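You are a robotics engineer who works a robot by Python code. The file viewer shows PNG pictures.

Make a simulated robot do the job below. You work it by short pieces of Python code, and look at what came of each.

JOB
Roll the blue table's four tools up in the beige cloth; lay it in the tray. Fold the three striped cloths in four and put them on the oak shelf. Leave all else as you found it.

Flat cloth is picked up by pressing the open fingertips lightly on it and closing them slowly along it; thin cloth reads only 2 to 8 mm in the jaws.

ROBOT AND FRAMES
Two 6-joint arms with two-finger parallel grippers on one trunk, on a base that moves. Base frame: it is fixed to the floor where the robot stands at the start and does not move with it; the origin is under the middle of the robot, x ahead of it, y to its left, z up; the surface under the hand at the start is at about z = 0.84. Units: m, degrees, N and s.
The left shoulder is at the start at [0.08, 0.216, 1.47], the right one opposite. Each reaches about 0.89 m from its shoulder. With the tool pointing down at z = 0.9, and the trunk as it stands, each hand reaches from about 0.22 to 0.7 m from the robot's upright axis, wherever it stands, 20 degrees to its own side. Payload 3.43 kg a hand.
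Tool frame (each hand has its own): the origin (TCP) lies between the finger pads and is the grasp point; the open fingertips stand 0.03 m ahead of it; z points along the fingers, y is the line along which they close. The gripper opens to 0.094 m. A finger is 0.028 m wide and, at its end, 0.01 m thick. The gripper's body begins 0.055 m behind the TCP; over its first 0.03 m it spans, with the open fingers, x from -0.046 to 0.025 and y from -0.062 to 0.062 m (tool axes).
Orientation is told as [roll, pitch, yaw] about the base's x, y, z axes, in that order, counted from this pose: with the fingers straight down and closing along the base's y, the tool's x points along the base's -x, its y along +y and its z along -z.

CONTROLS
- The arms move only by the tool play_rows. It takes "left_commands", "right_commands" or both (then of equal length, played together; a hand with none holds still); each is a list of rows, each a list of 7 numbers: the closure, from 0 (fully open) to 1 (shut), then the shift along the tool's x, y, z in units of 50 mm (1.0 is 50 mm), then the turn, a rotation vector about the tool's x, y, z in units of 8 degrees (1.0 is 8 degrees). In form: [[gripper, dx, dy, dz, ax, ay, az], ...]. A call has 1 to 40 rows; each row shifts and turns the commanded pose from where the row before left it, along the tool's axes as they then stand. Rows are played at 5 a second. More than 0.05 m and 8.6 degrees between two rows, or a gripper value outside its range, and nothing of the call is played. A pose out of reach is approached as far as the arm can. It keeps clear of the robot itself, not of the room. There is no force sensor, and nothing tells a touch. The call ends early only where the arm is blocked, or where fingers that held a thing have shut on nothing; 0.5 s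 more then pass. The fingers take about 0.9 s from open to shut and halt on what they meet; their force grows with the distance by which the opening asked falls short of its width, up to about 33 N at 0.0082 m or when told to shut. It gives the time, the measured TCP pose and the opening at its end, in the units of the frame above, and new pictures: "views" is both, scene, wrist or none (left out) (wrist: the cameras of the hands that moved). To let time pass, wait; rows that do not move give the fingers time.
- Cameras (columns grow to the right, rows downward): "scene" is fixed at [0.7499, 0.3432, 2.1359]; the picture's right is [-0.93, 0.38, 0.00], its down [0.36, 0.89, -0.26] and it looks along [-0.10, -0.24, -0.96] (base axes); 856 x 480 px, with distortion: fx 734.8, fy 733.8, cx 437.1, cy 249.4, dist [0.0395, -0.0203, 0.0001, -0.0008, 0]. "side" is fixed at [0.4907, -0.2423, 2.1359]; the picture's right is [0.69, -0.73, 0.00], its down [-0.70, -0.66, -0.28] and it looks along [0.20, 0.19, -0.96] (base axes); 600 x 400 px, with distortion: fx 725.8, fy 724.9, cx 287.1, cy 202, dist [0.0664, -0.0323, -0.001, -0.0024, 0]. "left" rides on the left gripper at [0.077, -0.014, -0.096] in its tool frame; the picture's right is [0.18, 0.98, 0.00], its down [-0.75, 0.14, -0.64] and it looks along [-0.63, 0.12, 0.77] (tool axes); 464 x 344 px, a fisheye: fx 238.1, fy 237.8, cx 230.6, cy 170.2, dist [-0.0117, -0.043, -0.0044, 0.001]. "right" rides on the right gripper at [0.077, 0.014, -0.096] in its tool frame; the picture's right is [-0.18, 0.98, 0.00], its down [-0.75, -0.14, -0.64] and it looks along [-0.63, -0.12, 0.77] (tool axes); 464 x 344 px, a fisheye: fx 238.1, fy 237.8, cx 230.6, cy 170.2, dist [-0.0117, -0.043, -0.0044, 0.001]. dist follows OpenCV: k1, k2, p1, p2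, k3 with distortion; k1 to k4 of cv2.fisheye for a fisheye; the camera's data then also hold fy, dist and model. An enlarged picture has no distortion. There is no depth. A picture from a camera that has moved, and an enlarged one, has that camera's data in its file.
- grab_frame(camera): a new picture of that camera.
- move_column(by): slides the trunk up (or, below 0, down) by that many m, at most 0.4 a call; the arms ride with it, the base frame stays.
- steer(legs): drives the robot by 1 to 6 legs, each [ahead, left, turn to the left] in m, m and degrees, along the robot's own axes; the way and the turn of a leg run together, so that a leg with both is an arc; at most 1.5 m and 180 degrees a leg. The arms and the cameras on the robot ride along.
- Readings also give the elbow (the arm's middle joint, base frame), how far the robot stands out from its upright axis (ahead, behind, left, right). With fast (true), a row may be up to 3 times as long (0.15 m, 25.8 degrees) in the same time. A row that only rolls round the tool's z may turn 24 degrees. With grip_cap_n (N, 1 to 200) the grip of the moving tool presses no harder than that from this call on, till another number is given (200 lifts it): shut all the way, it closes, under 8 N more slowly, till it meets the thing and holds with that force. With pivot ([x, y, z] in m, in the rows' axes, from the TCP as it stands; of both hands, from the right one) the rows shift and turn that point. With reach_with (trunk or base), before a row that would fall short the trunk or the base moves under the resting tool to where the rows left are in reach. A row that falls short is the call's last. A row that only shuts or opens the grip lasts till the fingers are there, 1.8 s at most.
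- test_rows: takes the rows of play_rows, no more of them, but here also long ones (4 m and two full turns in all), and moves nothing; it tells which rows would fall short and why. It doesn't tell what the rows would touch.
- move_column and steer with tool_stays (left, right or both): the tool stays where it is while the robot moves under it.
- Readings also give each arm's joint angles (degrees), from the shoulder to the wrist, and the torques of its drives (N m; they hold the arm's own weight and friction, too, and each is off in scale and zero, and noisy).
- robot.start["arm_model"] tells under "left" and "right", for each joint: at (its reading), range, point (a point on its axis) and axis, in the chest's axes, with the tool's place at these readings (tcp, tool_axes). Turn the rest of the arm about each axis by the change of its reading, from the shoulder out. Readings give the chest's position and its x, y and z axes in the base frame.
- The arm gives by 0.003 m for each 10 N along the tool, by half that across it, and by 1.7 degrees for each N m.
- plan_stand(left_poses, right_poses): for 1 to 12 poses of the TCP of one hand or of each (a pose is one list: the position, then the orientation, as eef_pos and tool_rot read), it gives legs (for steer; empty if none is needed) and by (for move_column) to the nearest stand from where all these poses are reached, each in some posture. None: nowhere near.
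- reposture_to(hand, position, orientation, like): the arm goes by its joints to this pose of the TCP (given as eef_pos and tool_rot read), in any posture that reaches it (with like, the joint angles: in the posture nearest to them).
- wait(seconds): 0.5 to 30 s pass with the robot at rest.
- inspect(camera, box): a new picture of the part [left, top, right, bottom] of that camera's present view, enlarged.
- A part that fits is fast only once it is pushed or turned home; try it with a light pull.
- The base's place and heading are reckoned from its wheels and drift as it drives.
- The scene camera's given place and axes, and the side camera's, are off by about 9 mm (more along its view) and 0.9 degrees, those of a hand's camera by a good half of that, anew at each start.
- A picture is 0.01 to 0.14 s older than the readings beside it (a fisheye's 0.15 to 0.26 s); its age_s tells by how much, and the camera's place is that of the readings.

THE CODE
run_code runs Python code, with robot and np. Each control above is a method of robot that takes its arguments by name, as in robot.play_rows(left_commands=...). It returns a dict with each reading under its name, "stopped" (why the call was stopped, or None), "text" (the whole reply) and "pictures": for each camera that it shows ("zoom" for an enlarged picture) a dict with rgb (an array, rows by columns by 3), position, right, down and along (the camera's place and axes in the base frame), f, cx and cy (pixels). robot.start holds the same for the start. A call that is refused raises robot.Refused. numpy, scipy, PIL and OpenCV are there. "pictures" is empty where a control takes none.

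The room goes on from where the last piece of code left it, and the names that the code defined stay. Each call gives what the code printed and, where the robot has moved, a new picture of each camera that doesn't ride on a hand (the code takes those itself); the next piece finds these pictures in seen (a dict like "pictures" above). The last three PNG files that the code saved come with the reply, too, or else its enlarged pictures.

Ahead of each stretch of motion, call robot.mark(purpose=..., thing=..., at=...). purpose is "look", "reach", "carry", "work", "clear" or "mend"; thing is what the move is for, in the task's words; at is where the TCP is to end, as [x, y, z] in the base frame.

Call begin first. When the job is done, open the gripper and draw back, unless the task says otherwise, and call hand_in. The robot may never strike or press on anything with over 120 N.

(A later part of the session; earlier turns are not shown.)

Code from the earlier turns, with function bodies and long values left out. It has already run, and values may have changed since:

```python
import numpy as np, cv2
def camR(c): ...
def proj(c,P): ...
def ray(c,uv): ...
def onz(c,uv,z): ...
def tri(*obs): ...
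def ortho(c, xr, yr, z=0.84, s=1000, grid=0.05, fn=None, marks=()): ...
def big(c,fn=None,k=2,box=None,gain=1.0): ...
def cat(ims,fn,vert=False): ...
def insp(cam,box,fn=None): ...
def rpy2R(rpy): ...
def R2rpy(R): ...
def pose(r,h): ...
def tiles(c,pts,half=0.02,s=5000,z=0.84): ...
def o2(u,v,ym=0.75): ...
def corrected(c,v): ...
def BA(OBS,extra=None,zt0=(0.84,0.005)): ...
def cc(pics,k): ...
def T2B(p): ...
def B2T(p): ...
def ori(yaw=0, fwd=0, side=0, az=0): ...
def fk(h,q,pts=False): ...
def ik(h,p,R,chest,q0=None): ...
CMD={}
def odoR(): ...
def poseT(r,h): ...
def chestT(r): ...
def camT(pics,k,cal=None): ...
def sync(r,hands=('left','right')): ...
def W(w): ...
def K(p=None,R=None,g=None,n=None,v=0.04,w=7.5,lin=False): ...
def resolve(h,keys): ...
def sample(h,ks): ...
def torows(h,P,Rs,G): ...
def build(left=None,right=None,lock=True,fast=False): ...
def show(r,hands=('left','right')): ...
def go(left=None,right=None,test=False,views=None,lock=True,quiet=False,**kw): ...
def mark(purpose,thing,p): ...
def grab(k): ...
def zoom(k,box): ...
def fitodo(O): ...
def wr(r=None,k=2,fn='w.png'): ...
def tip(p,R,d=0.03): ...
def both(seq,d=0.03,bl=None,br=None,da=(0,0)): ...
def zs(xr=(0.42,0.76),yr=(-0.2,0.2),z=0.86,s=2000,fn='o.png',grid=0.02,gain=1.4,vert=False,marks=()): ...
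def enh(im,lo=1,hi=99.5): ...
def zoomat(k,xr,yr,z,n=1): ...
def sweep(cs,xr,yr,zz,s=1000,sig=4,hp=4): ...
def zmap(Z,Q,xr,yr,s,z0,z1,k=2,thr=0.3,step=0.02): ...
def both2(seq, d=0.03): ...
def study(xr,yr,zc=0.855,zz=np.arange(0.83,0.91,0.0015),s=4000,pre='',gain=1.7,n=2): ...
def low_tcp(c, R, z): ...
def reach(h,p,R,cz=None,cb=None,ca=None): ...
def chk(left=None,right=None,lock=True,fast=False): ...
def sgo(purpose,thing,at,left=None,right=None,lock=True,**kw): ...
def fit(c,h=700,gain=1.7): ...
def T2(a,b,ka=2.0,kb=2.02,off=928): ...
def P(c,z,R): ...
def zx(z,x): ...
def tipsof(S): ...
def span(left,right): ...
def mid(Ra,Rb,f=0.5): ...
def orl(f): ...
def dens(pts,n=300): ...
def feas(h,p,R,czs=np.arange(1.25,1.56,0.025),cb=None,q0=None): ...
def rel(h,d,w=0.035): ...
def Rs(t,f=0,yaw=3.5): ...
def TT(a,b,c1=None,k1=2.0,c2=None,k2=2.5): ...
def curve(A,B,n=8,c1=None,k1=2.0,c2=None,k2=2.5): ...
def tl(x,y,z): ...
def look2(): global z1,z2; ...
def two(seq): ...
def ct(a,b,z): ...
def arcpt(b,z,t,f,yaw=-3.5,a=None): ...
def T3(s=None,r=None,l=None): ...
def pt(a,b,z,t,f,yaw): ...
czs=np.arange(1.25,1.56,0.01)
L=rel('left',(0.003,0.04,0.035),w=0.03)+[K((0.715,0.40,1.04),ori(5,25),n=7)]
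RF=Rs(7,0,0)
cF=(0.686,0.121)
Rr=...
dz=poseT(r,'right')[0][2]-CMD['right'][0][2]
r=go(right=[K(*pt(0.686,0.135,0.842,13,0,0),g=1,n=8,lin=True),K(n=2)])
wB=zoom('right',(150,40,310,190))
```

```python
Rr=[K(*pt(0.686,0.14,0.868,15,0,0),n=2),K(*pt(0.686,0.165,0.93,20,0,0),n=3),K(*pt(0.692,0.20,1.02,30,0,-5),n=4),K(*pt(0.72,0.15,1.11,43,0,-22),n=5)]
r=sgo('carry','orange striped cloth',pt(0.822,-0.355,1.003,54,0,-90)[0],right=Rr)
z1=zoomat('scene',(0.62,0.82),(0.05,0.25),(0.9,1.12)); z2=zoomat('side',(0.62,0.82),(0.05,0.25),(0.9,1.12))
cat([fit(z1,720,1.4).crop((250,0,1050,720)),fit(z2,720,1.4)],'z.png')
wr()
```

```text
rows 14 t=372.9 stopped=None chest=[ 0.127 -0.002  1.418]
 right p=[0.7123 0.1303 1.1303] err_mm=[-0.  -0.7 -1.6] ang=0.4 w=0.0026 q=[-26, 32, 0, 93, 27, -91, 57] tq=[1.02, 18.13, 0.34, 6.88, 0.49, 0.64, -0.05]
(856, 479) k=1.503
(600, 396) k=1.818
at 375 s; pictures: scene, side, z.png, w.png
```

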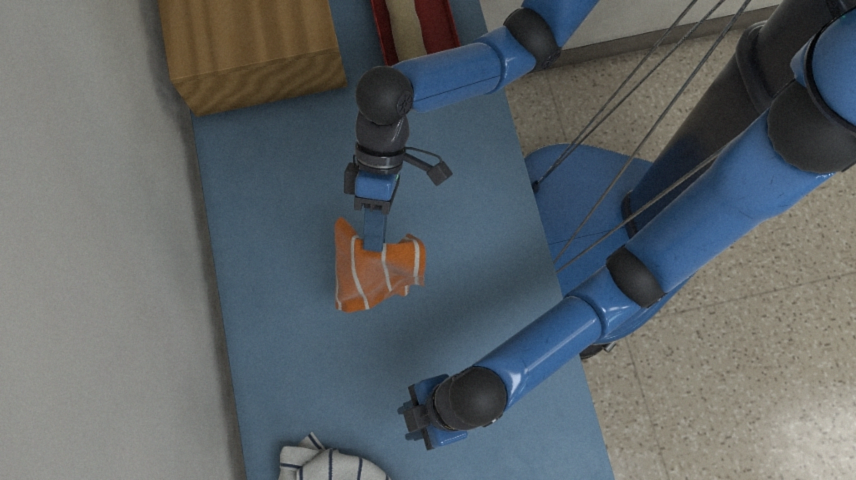

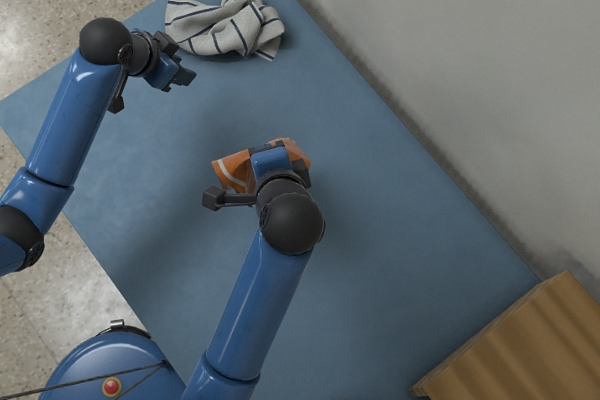

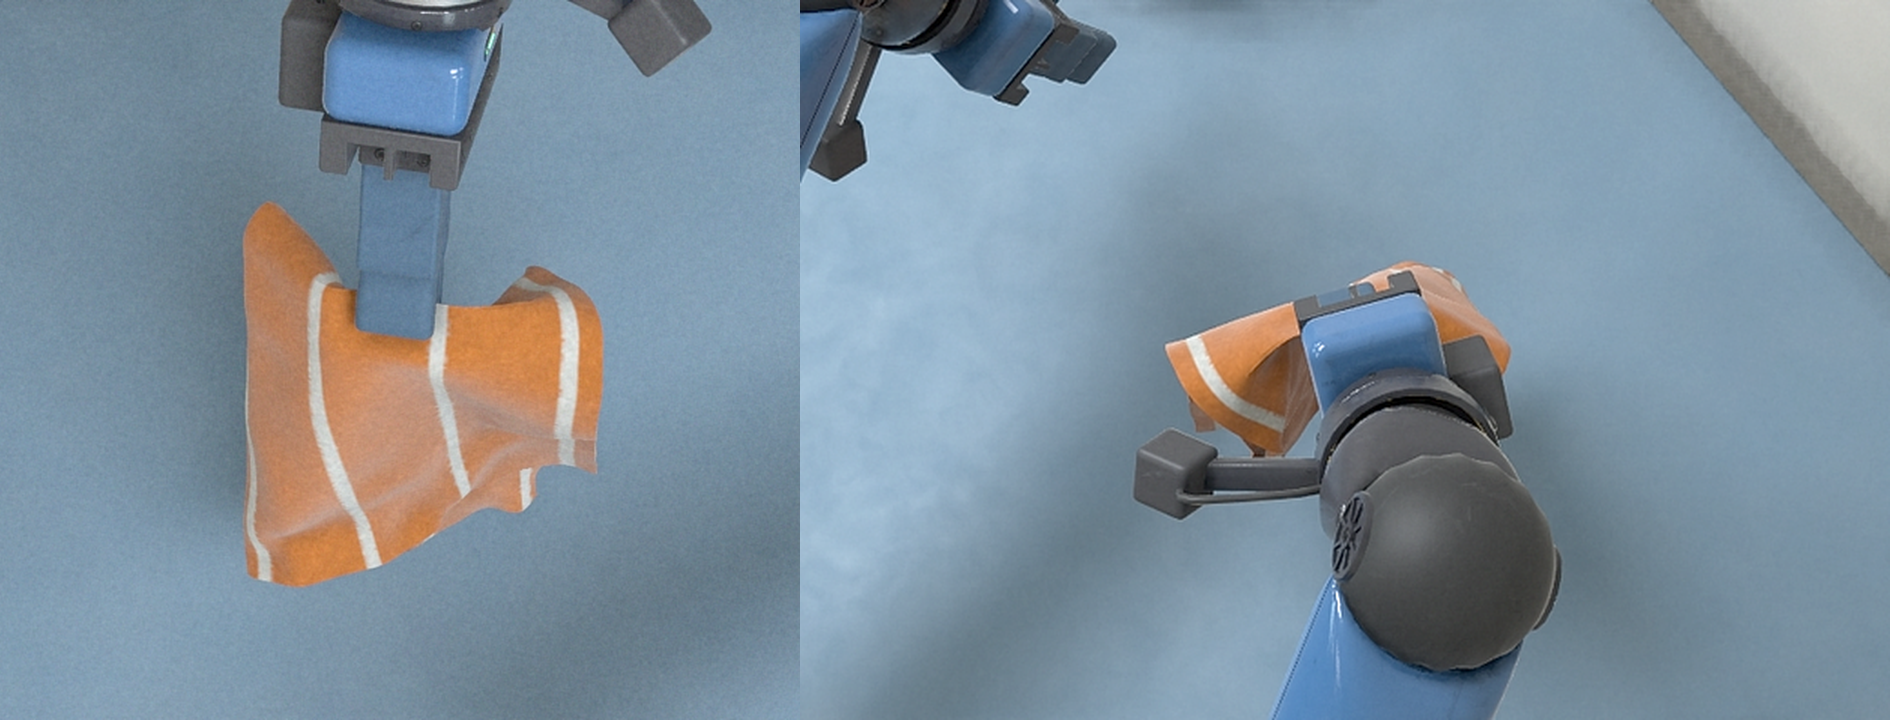

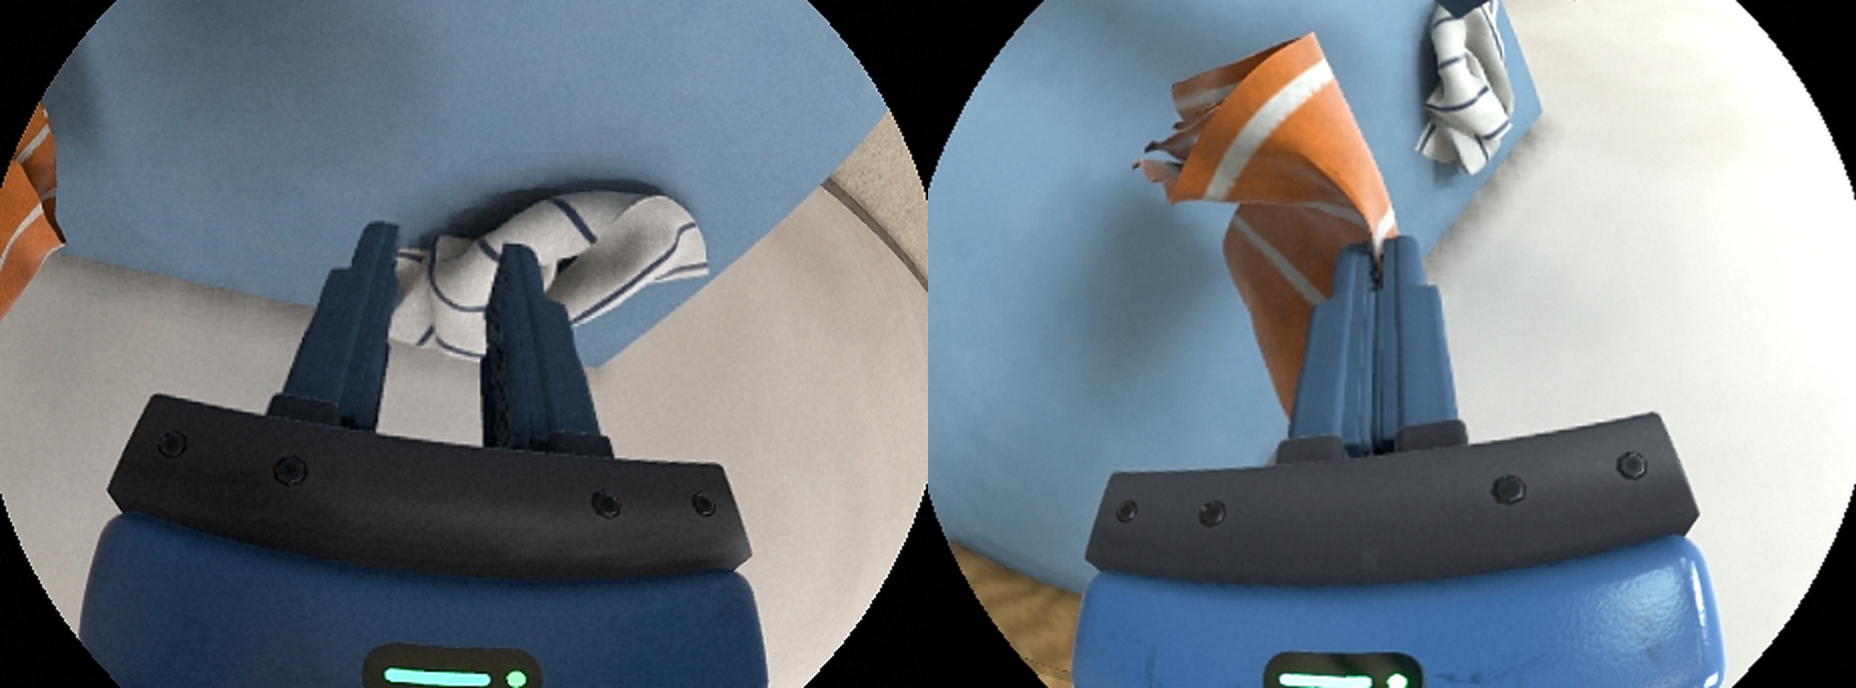

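```python
wB=zoom('right',(85,5,245,150)); wA=zoom('left',(0,30,70,180))
z1=zoomat('scene',(0.64,0.80),(0.08,0.22),(0.92,1.12),n=2)
cat([fit(wB,928,1.4),fit(z1,958,1.4).crop((400,0,1400,958))],'z.png'); fit(wA,700,1.5).save('z2.png')
```

```text
(464, 464) k=2.000
(856, 479) k=2.000
(464, 464) k=1.509
at 378 s; pictures: z.png, z2.png
```

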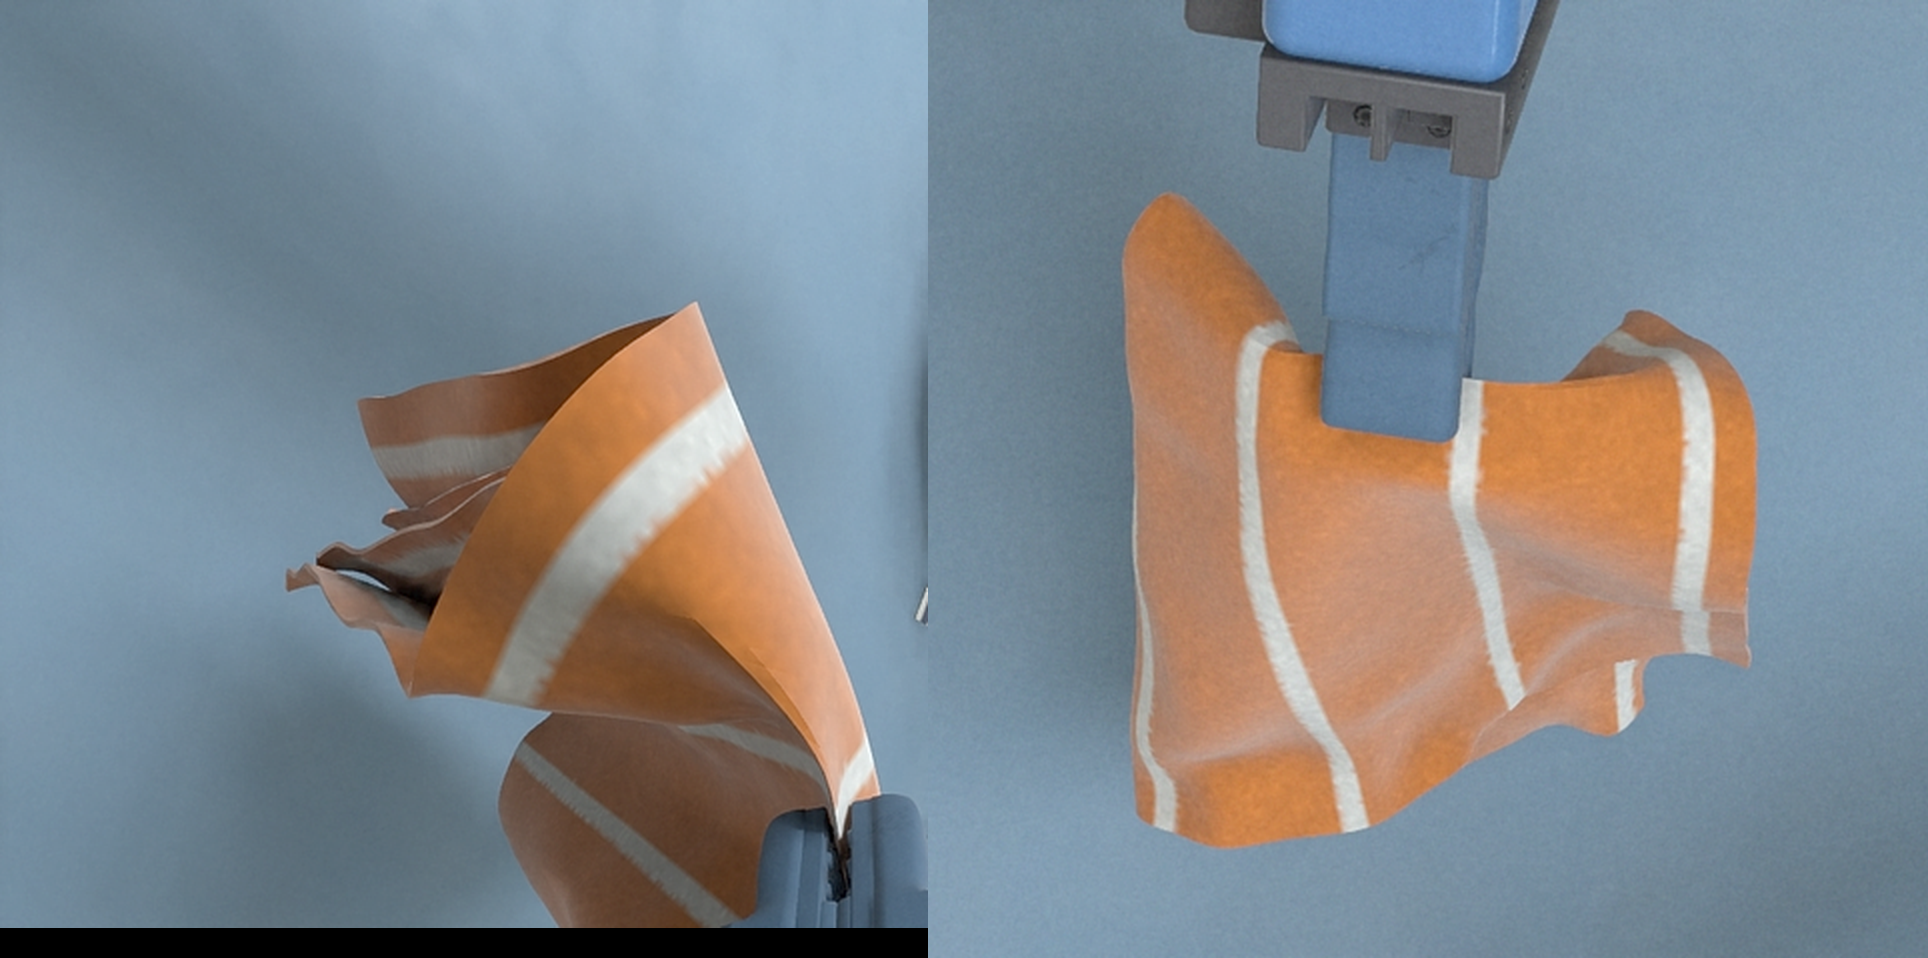

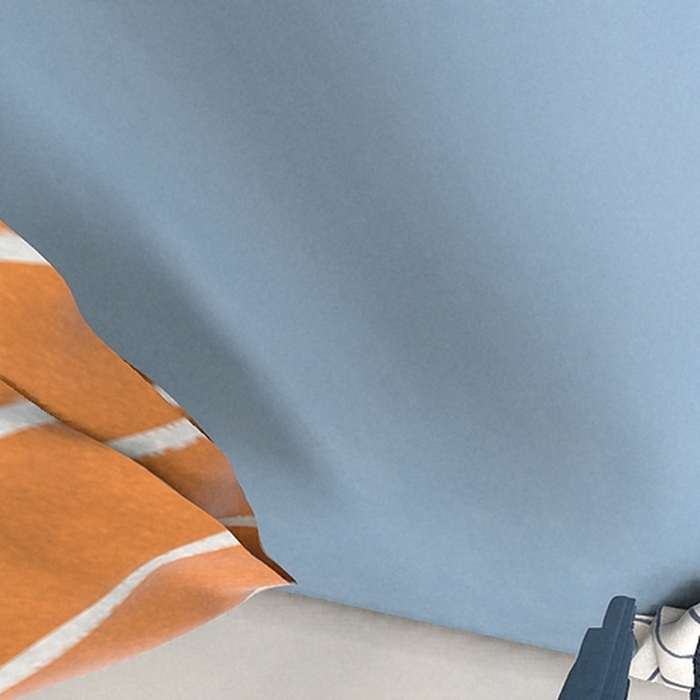

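```python
Rr=[K(*pt(0.77,0.0,1.195,55,0,-48),n=5),K(*pt(0.87,-0.27,1.225,64,0,-84),n=8),K(*pt(0.96,-0.35,1.22,66,0,-90),n=4),K(*pt(0.992,-0.355,1.21,66,0,-90),n=3)]
r=sgo('carry','orange striped cloth',pt(0.822,-0.355,1.003,54,0,-90)[0],right=Rr)
wB=zoom('right',(20,20,280,280))
cat([fit(wB,800,1.3),big(grab('right'),k=2,gain=1.3)],'z.png')
```

```text
rows 20 t=382.5 stopped=None chest=[ 0.127 -0.001  1.418]
 right p=[ 0.966  -0.3547  1.221 ] err_mm=[ 1.4  0.3 -1.2] ang=0.3 w=0.0026 q=[14, 46, 0, 70, 16, -53, 74] tq=[1.72, 21.01, 0.43, 8.26, 0.29, 0.84, 0.01]
(464, 464) k=1.724
at 383 s; pictures: scene, side, z.png
```

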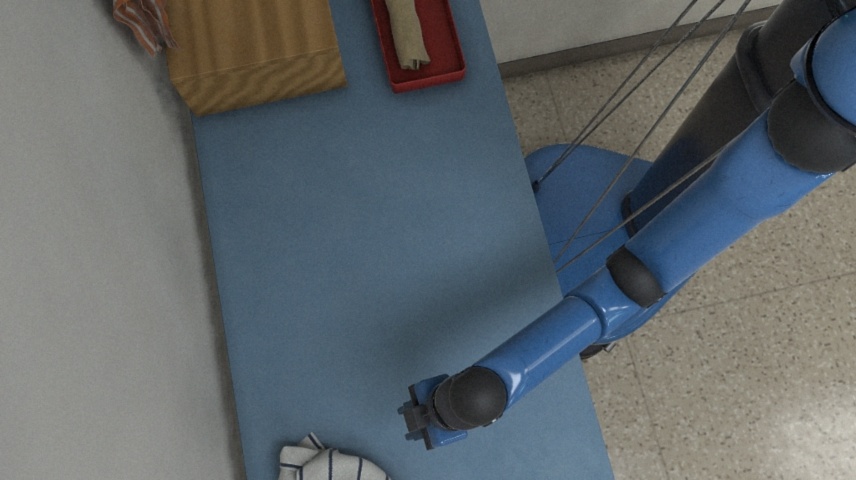

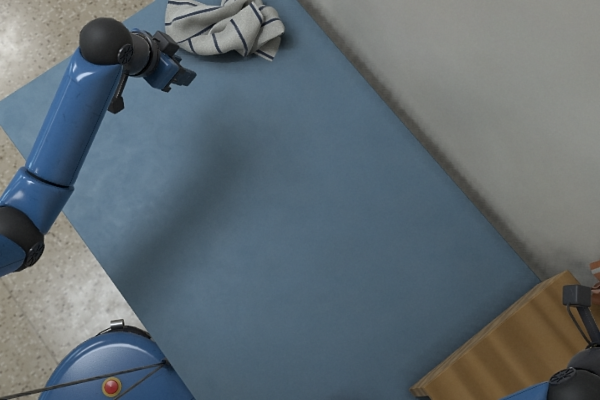

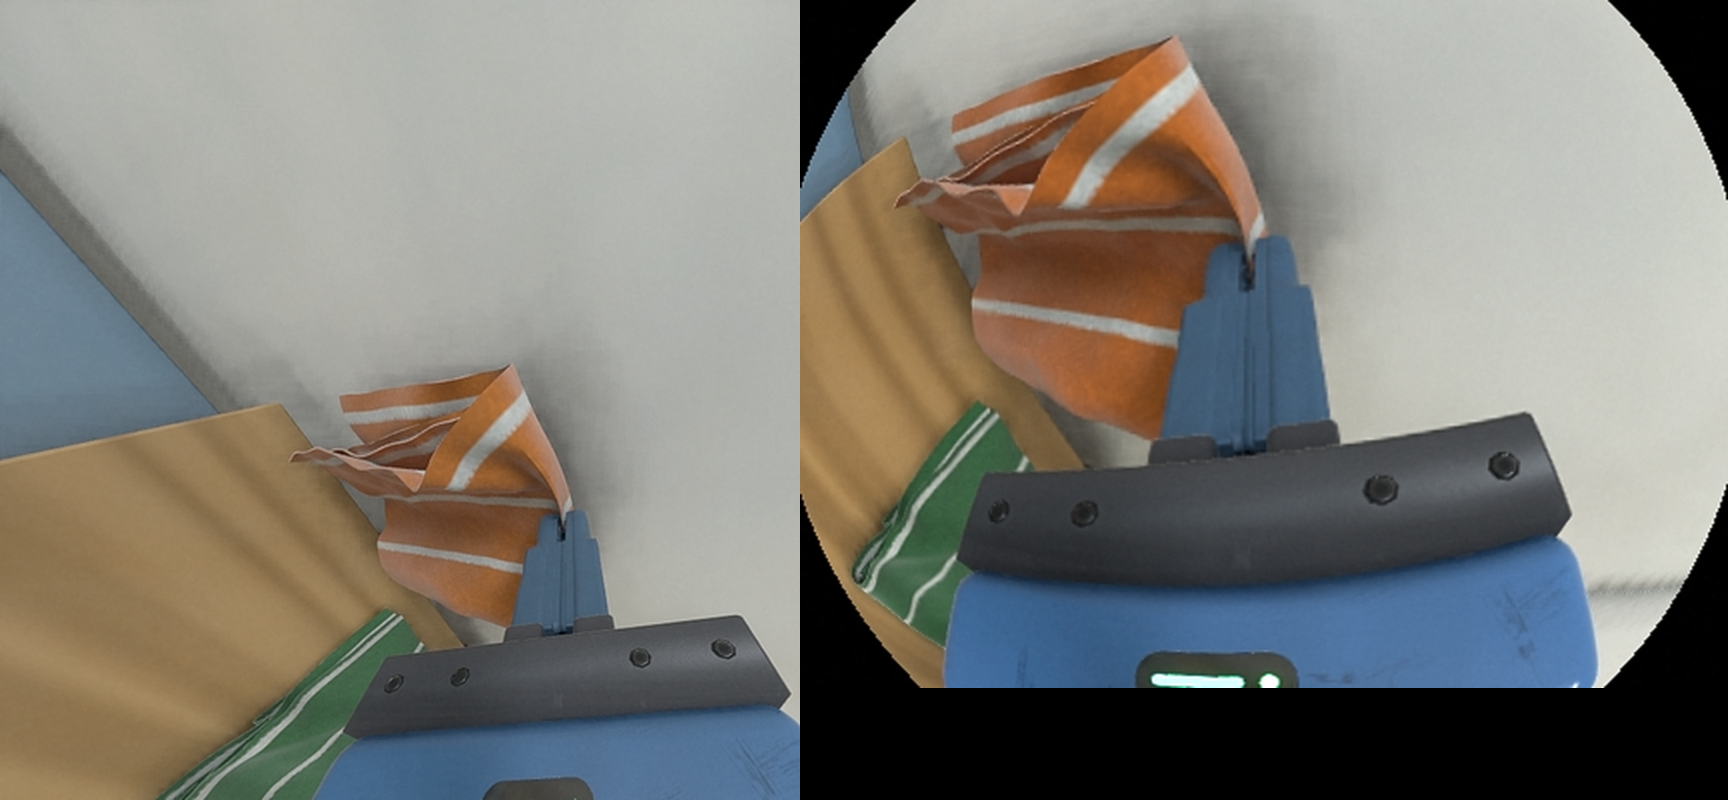

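```python
sc=zoom('scene',(95,0,215,70)); wB=zoom('right',(30,10,240,230))
cat([fit(sc,958,1.6).crop((200,0,1250,958)),fit(wB,928,1.3)],'z.png')
```

```text
(856, 479) k=2.000
(464, 464) k=2.000
at 384 s; pictures: z.png
```

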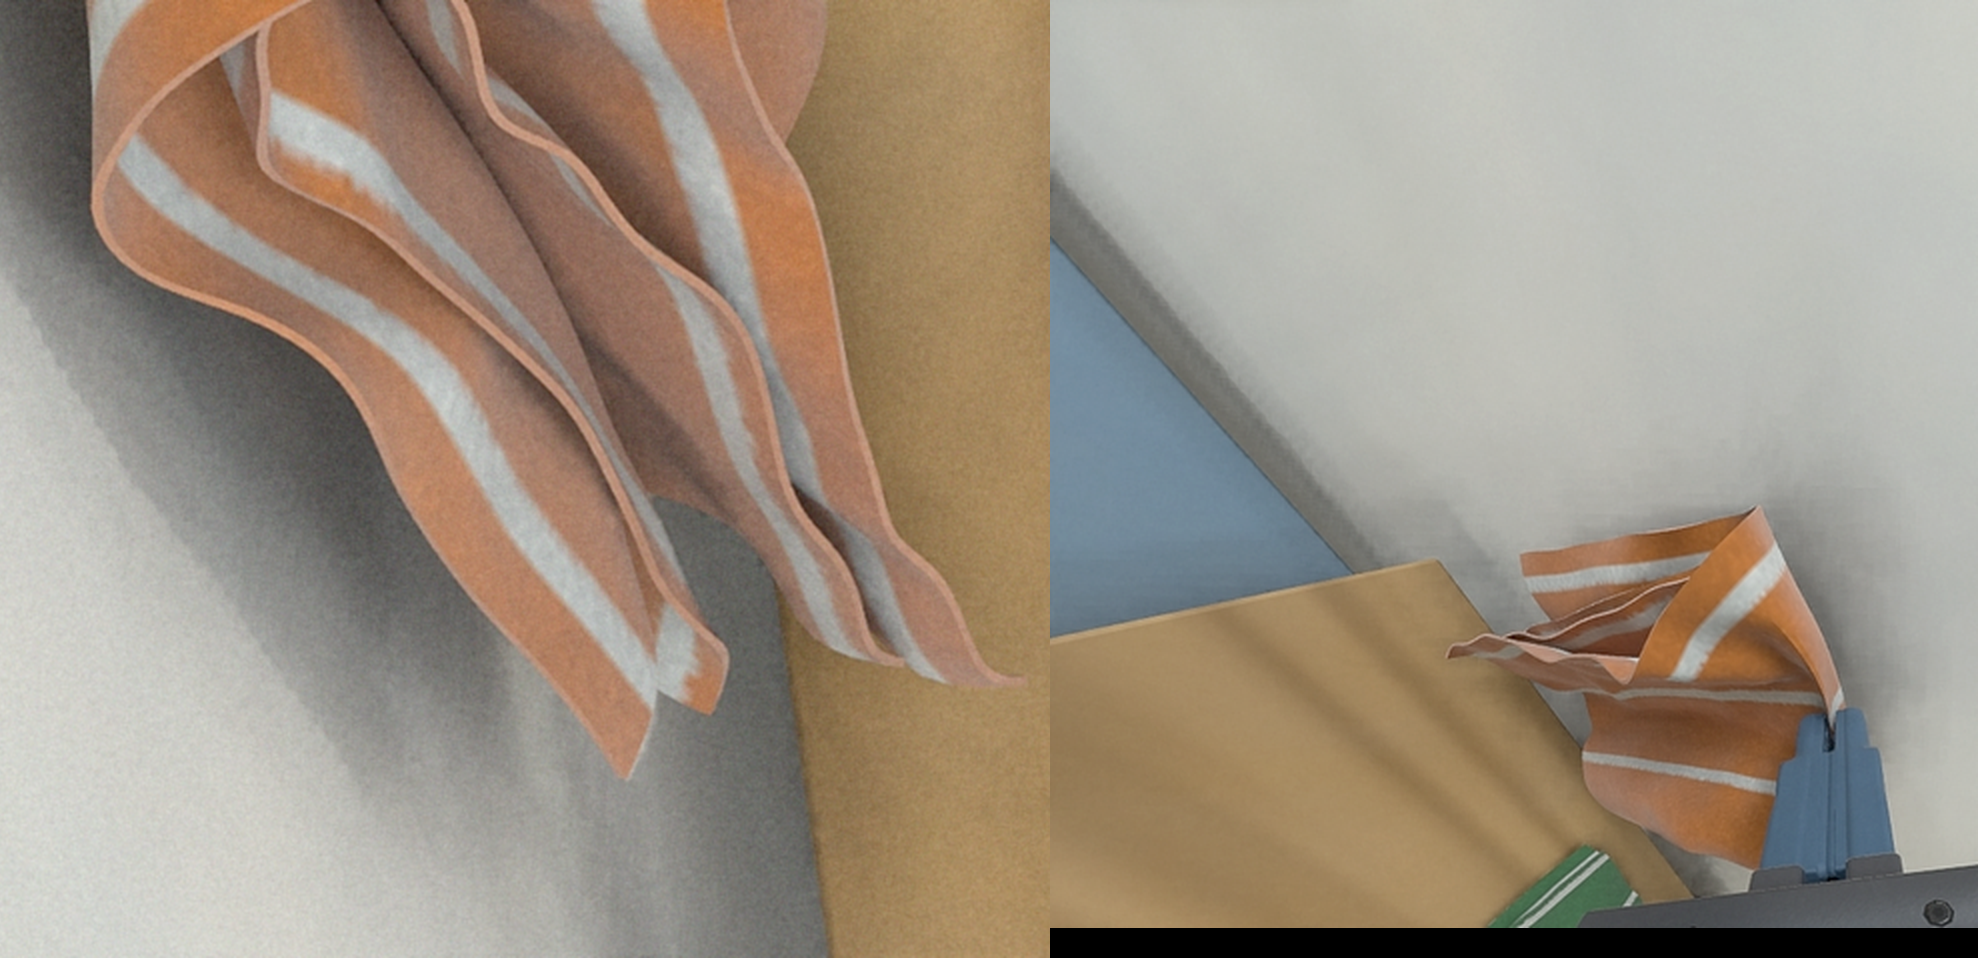

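```python
print('bottom',TT((1026+200,682),(1448-1050,656),sc,2,wB,2))
print('2nd',TT((903+200,662),(1483-1050,634),sc,2,wB,2))
print('top',TT((628+200,779),(1521-1050,555),sc,2,wB,2))
print('shelf corner',onz(wB,(np.array([1437-1050,561])+.5)/2-.5,0.985))
print('green corner',onz(wB,(np.array([1586-1050,846])+.5)/2-.5,0.987))
```

```text
bottom (array([ 0.9721, -0.3094,  1.004 ]), 0.0021)
2nd (array([ 0.9831, -0.3028,  1.0249]), 0.0034)
top (array([ 1.0099, -0.2763,  1.0517]), 0.002)
shelf corner [ 1.0057 -0.2714  0.985 ]
green corner [ 0.9643 -0.4539  0.987 ]
at 384 s; pictures: none, as the robot has not moved
```

```python
bb=-0.359
Rr=[K(*pt(0.985,bb+0.002,1.193,66,0,-90),n=2),K(*pt(0.945,bb,1.180,65,0,-90),n=3),K(*pt(0.895,bb,1.150,63,0,-90),n=3),K(*pt(0.845,bb,1.110,60,0,-90),n=3),K(*pt(0.79,bb,1.058,57,0,-90),n=4)]
r=sgo('carry','orange striped cloth',pt(0.732,bb,1.003,54,0,-90)[0],right=Rr)
sc=zoom('scene',(140,0,360,110)); wB=zoom('right',(30,10,280,280))
cat([fit(sc,600,1.5),fit(wB,800,1.3)],'z.png')
```

```text
rows 15 t=387.3 stopped=None chest=[ 0.126 -0.001  1.418]
 right p=[ 0.7658 -0.3597  1.0745] err_mm=[ 1.  -0.7  0.2] ang=0.2 w=0.0024 q=[20, 12, 0, 105, 19, -64, 70] tq=[1.33, 12.87, 0.35, 7.36, 0.28, 0.82, -0.03]
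(856, 479) k=1.253
(464, 464) k=1.724
at 388 s; pictures: scene, side, z.png
```

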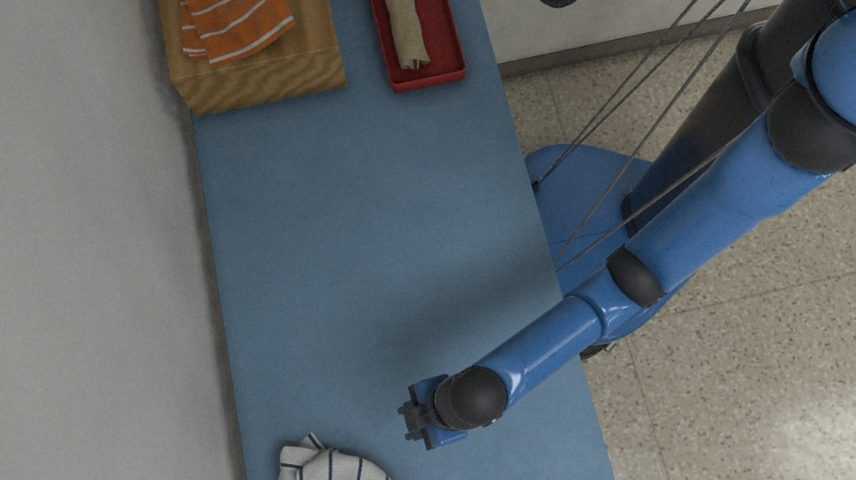

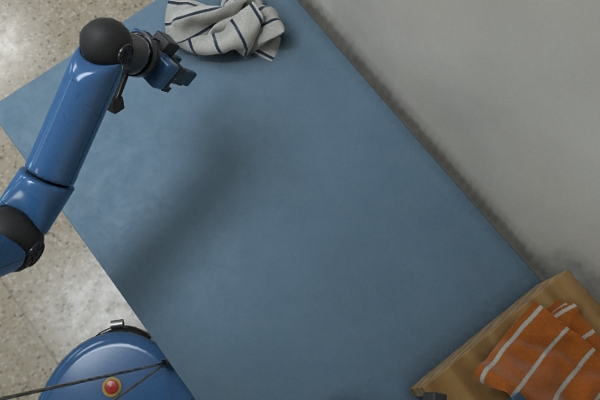

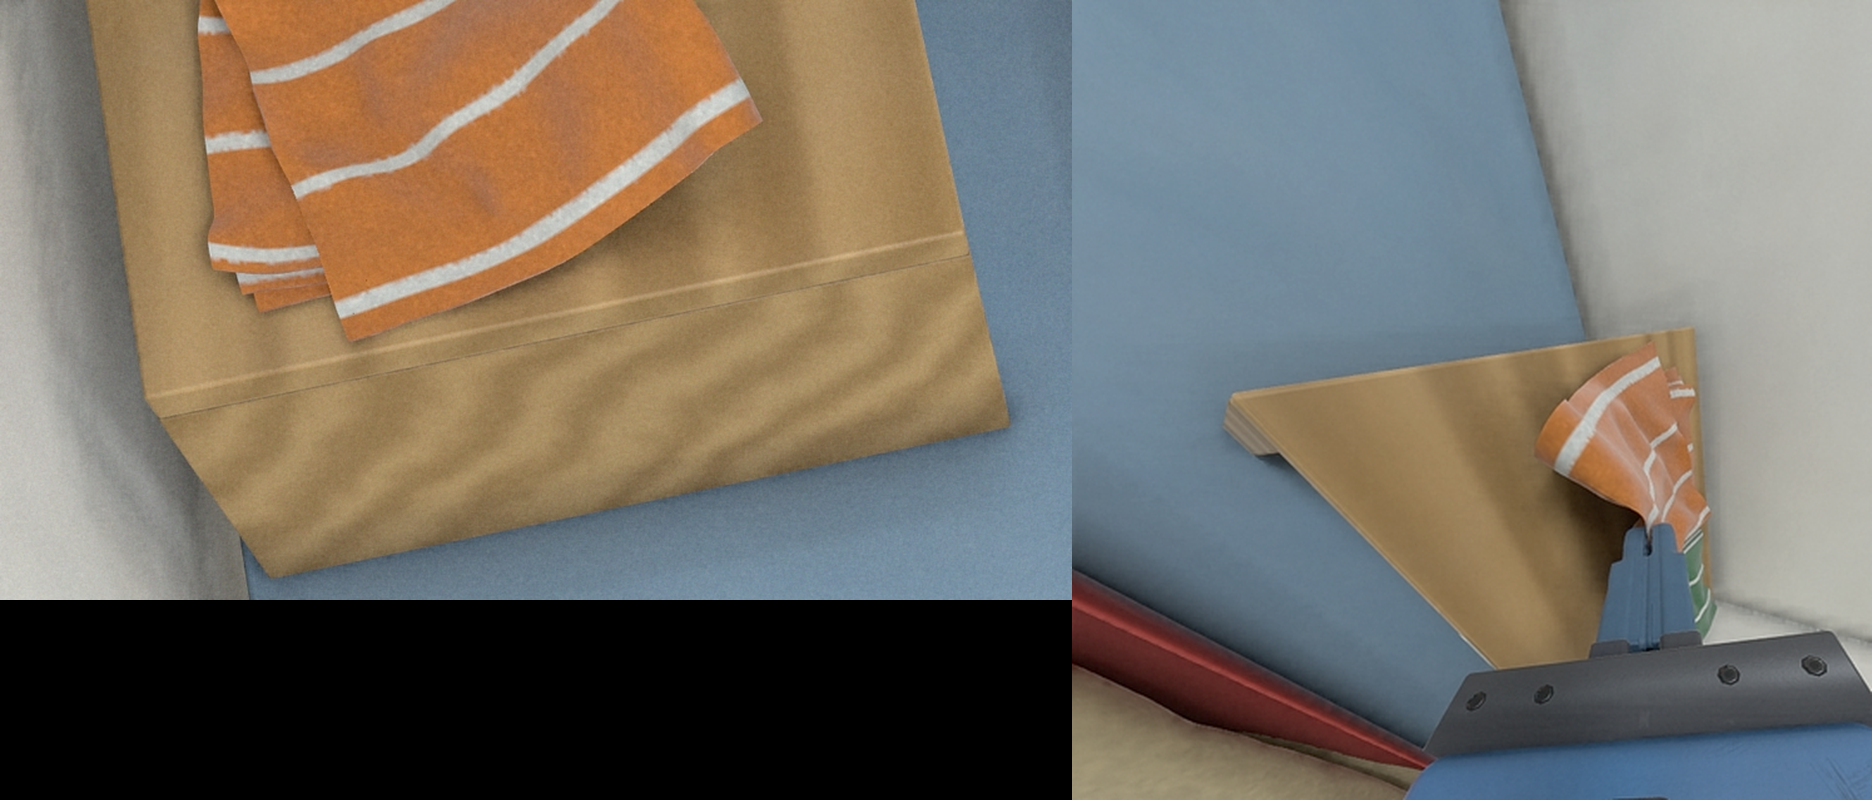

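```python
zs((0.72,1.02),(-0.47,-0.25),z=0.99,s=3000,grid=0.02,fn='o.png')
```

```text
at 388 s; pictures: o.png
```

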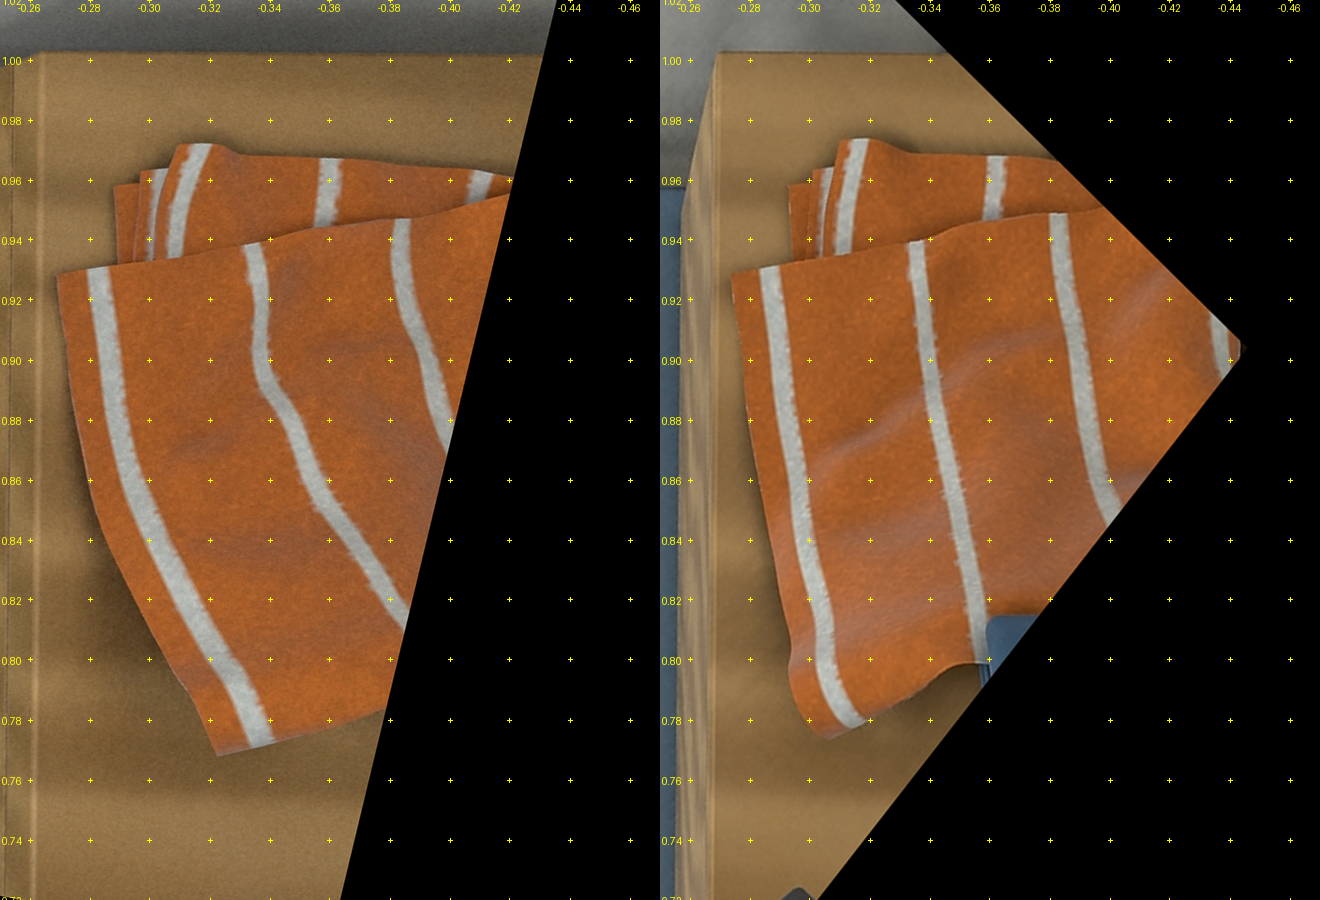

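```python
r=sgo('carry','orange striped cloth',pt(0.775,-0.357,1.003,54,0,-93)[0],right=[K(*pt(0.779,-0.358,1.028,55,0,-92),n=2),K(*pt(0.775,-0.357,1.003,54,0,-93),n=3)])
Rr=rel('right',(-0.04,0.0,0.02),w=0.03)+[K((0.68,-0.34,1.11),Rs(42,0,-90),n=4)]
r=sgo('clear','orange striped cloth',(0.68,-0.34,1.11),right=Rr)
zs((0.72,1.02),(-0.47,-0.25),z=0.99,s=3000,grid=0.02,fn='o.png')
wB=zoom('right',(100,60,360,300))
cat([fit(wB,800,1.3),big(grab('right'),k=2,gain=1.3)],'z.png')
```

```text
rows 5 t=389.0 stopped=None chest=[ 0.127 -0.001  1.418]
 right p=[ 0.7515 -0.3565  1.0207] err_mm=[ 0.8 -0.8  0.1] ang=0.3 w=0.0024 q=[19, 9, 0, 102, 16, -59, 72] tq=[0.99, 12.31, 0.3, 7.55, 0.21, 0.78, 0.05]
rows 10 t=391.4 stopped=None chest=[ 0.127 -0.001  1.417]
 right p=[ 0.6812 -0.3403  1.1101] err_mm=[ 1.2 -0.3  0.1] ang=0.3 w=0.0296 q=[20, 11, 0, 123, 13, -94, 76] tq=[1.3, 11.68, 0.42, 6.43, 0.24, 0.65, -0.03]
(464, 464) k=1.724
at 391 s; pictures: scene, side, o.png, z.png
```

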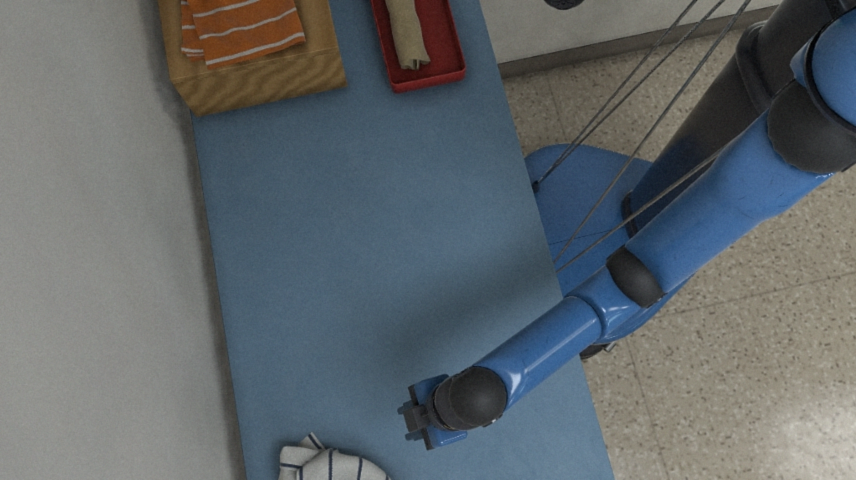

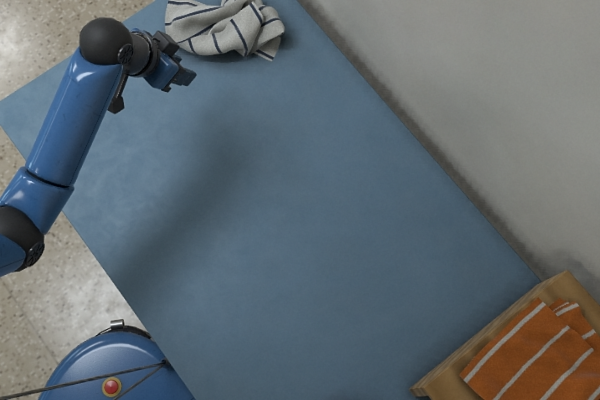

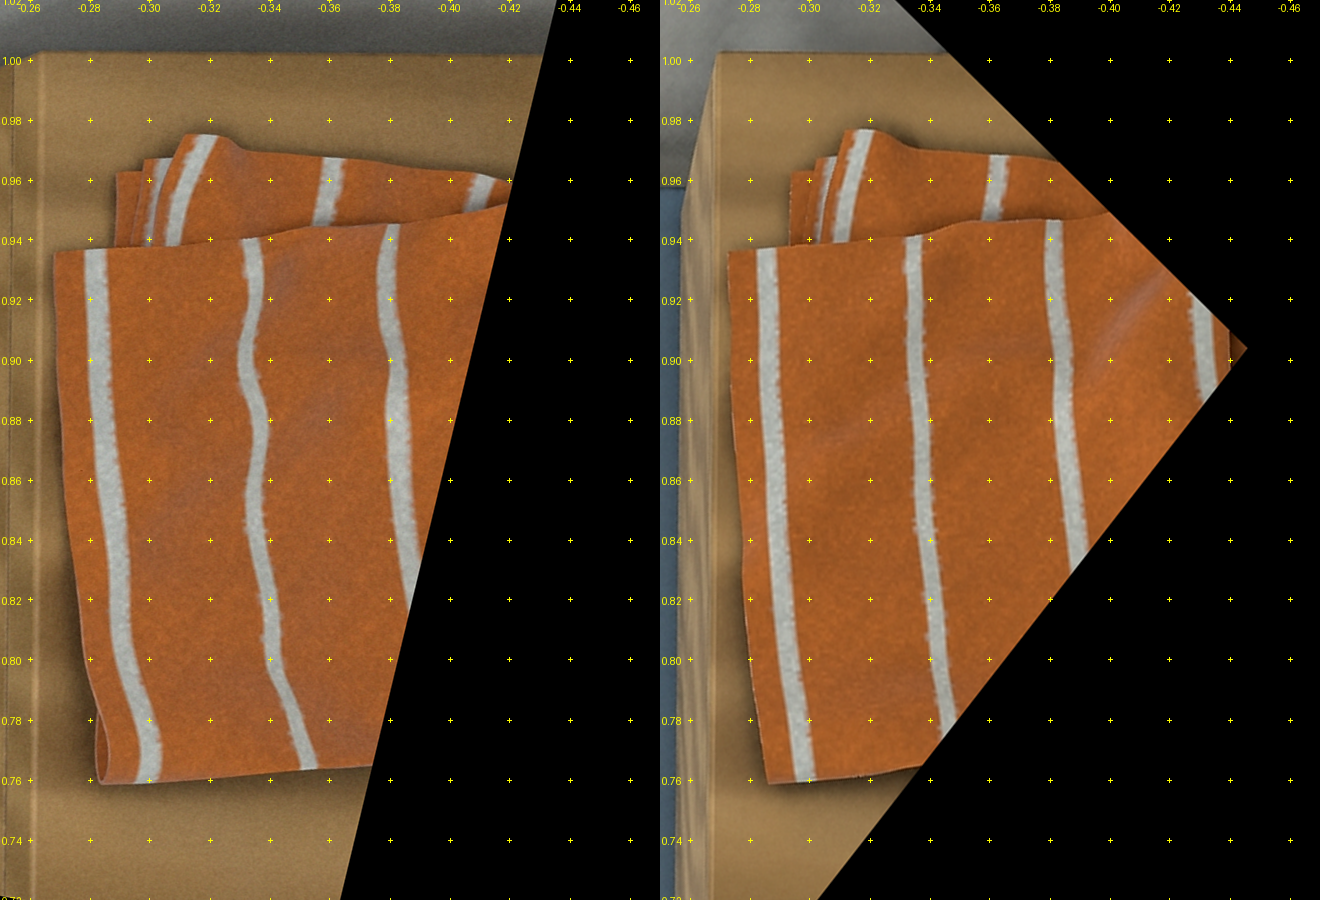

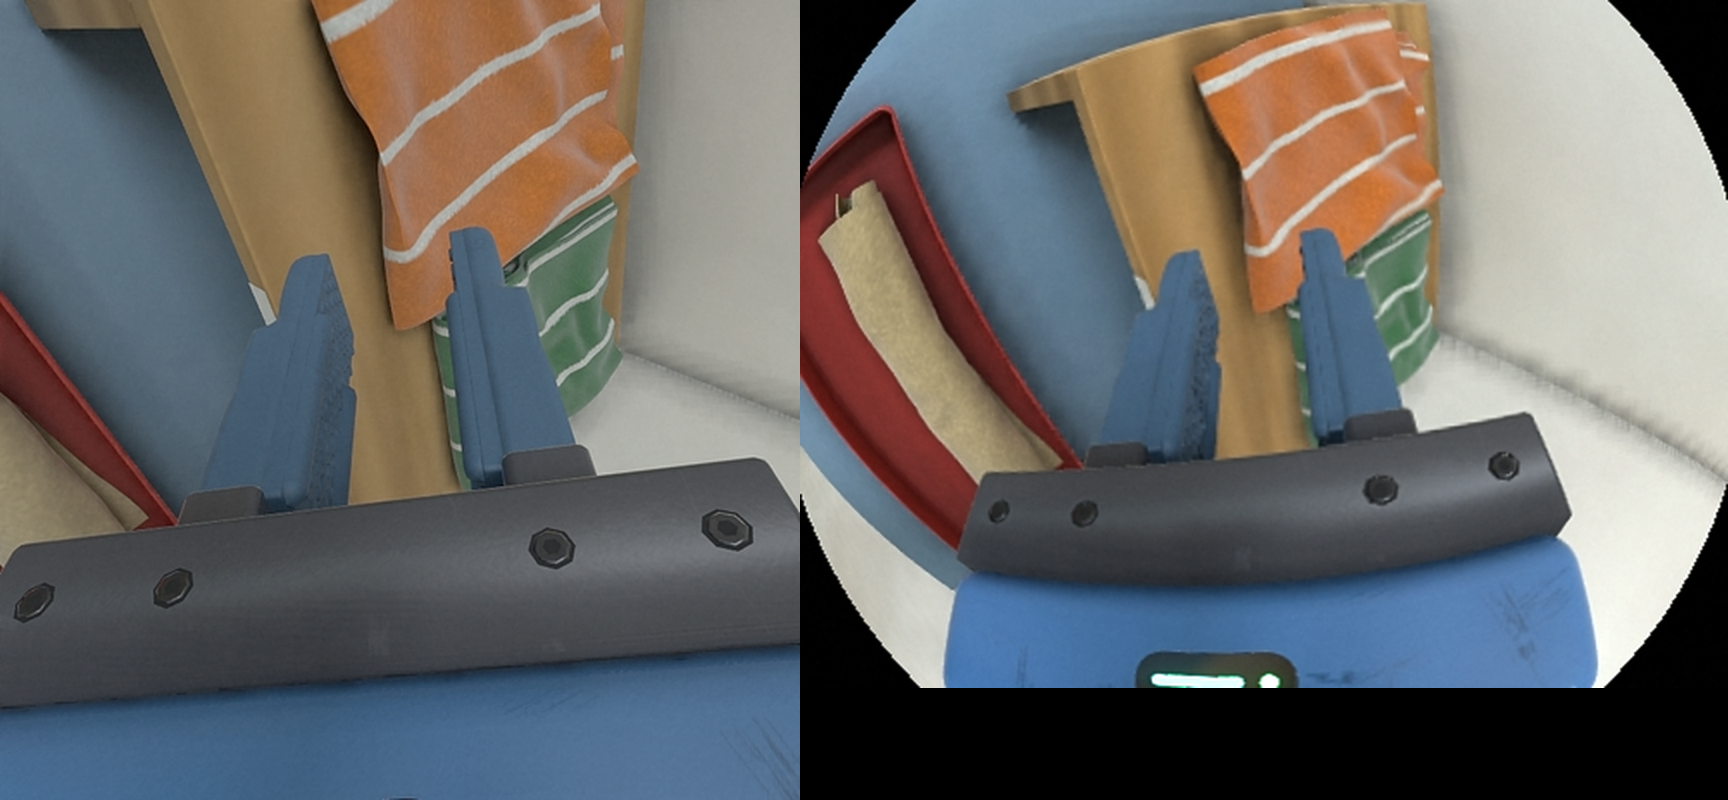

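```python
RS=Rs(42,-10,-90)
def lowc(c,z,R=RS): return np.array([c[0],c[1],z])-0.03*R[:,2]+0.010*R[:,1]+0.014*R[:,0]
print(np.round(RS,3))
feas('right',lowc((0.925,-0.282),0.986),RS,czs=czs); feas('right',lowc((0.952,-0.295),0.986),RS,czs=czs)
Rr=[K((0.80,-0.29,1.085),RS,g=1,n=5),K(lowc((0.92,-0.282),1.01),RS,n=4),K(lowc((0.925,-0.282),0.996),RS,n=2)]
r=sgo('mend',"orange striped cloth, top layer's corner",lowc((0.952,-0.295),0.986),right=Rr)
zs((0.86,1.01),(-0.36,-0.22),z=0.99,s=4000,grid=0.02,fn='o.png')
wB=zoom('right',(150,30,310,190))
cat([fit(wB,700,1.3),big(grab('right'),k=2,gain=1.3)],'z.png')
```

```text
[[-0.116  0.743  0.659]
 [ 0.985  0.     0.174]
 [ 0.129  0.669 -0.732]]
right [ 0.911 -0.273  1.016] (np.float64(1.25), np.float64(1.53))
right [ 0.938 -0.286  1.016] (np.float64(1.25), np.float64(1.48))
rows 11 t=393.9 stopped=None chest=[ 0.127 -0.001  1.418]
 right p=[ 0.912  -0.2732  1.0257] err_mm=[ 1.   0.2 -0.8] ang=0.4 w=0.0000 q=[9, 39, 0, 60, 18, -60, 73] tq=[1.23, 19.78, 0.34, 8.09, 0.34, 0.51, 0.0]
(464, 464) k=1.509
at 394 s; pictures: scene, side, o.png, z.png
```

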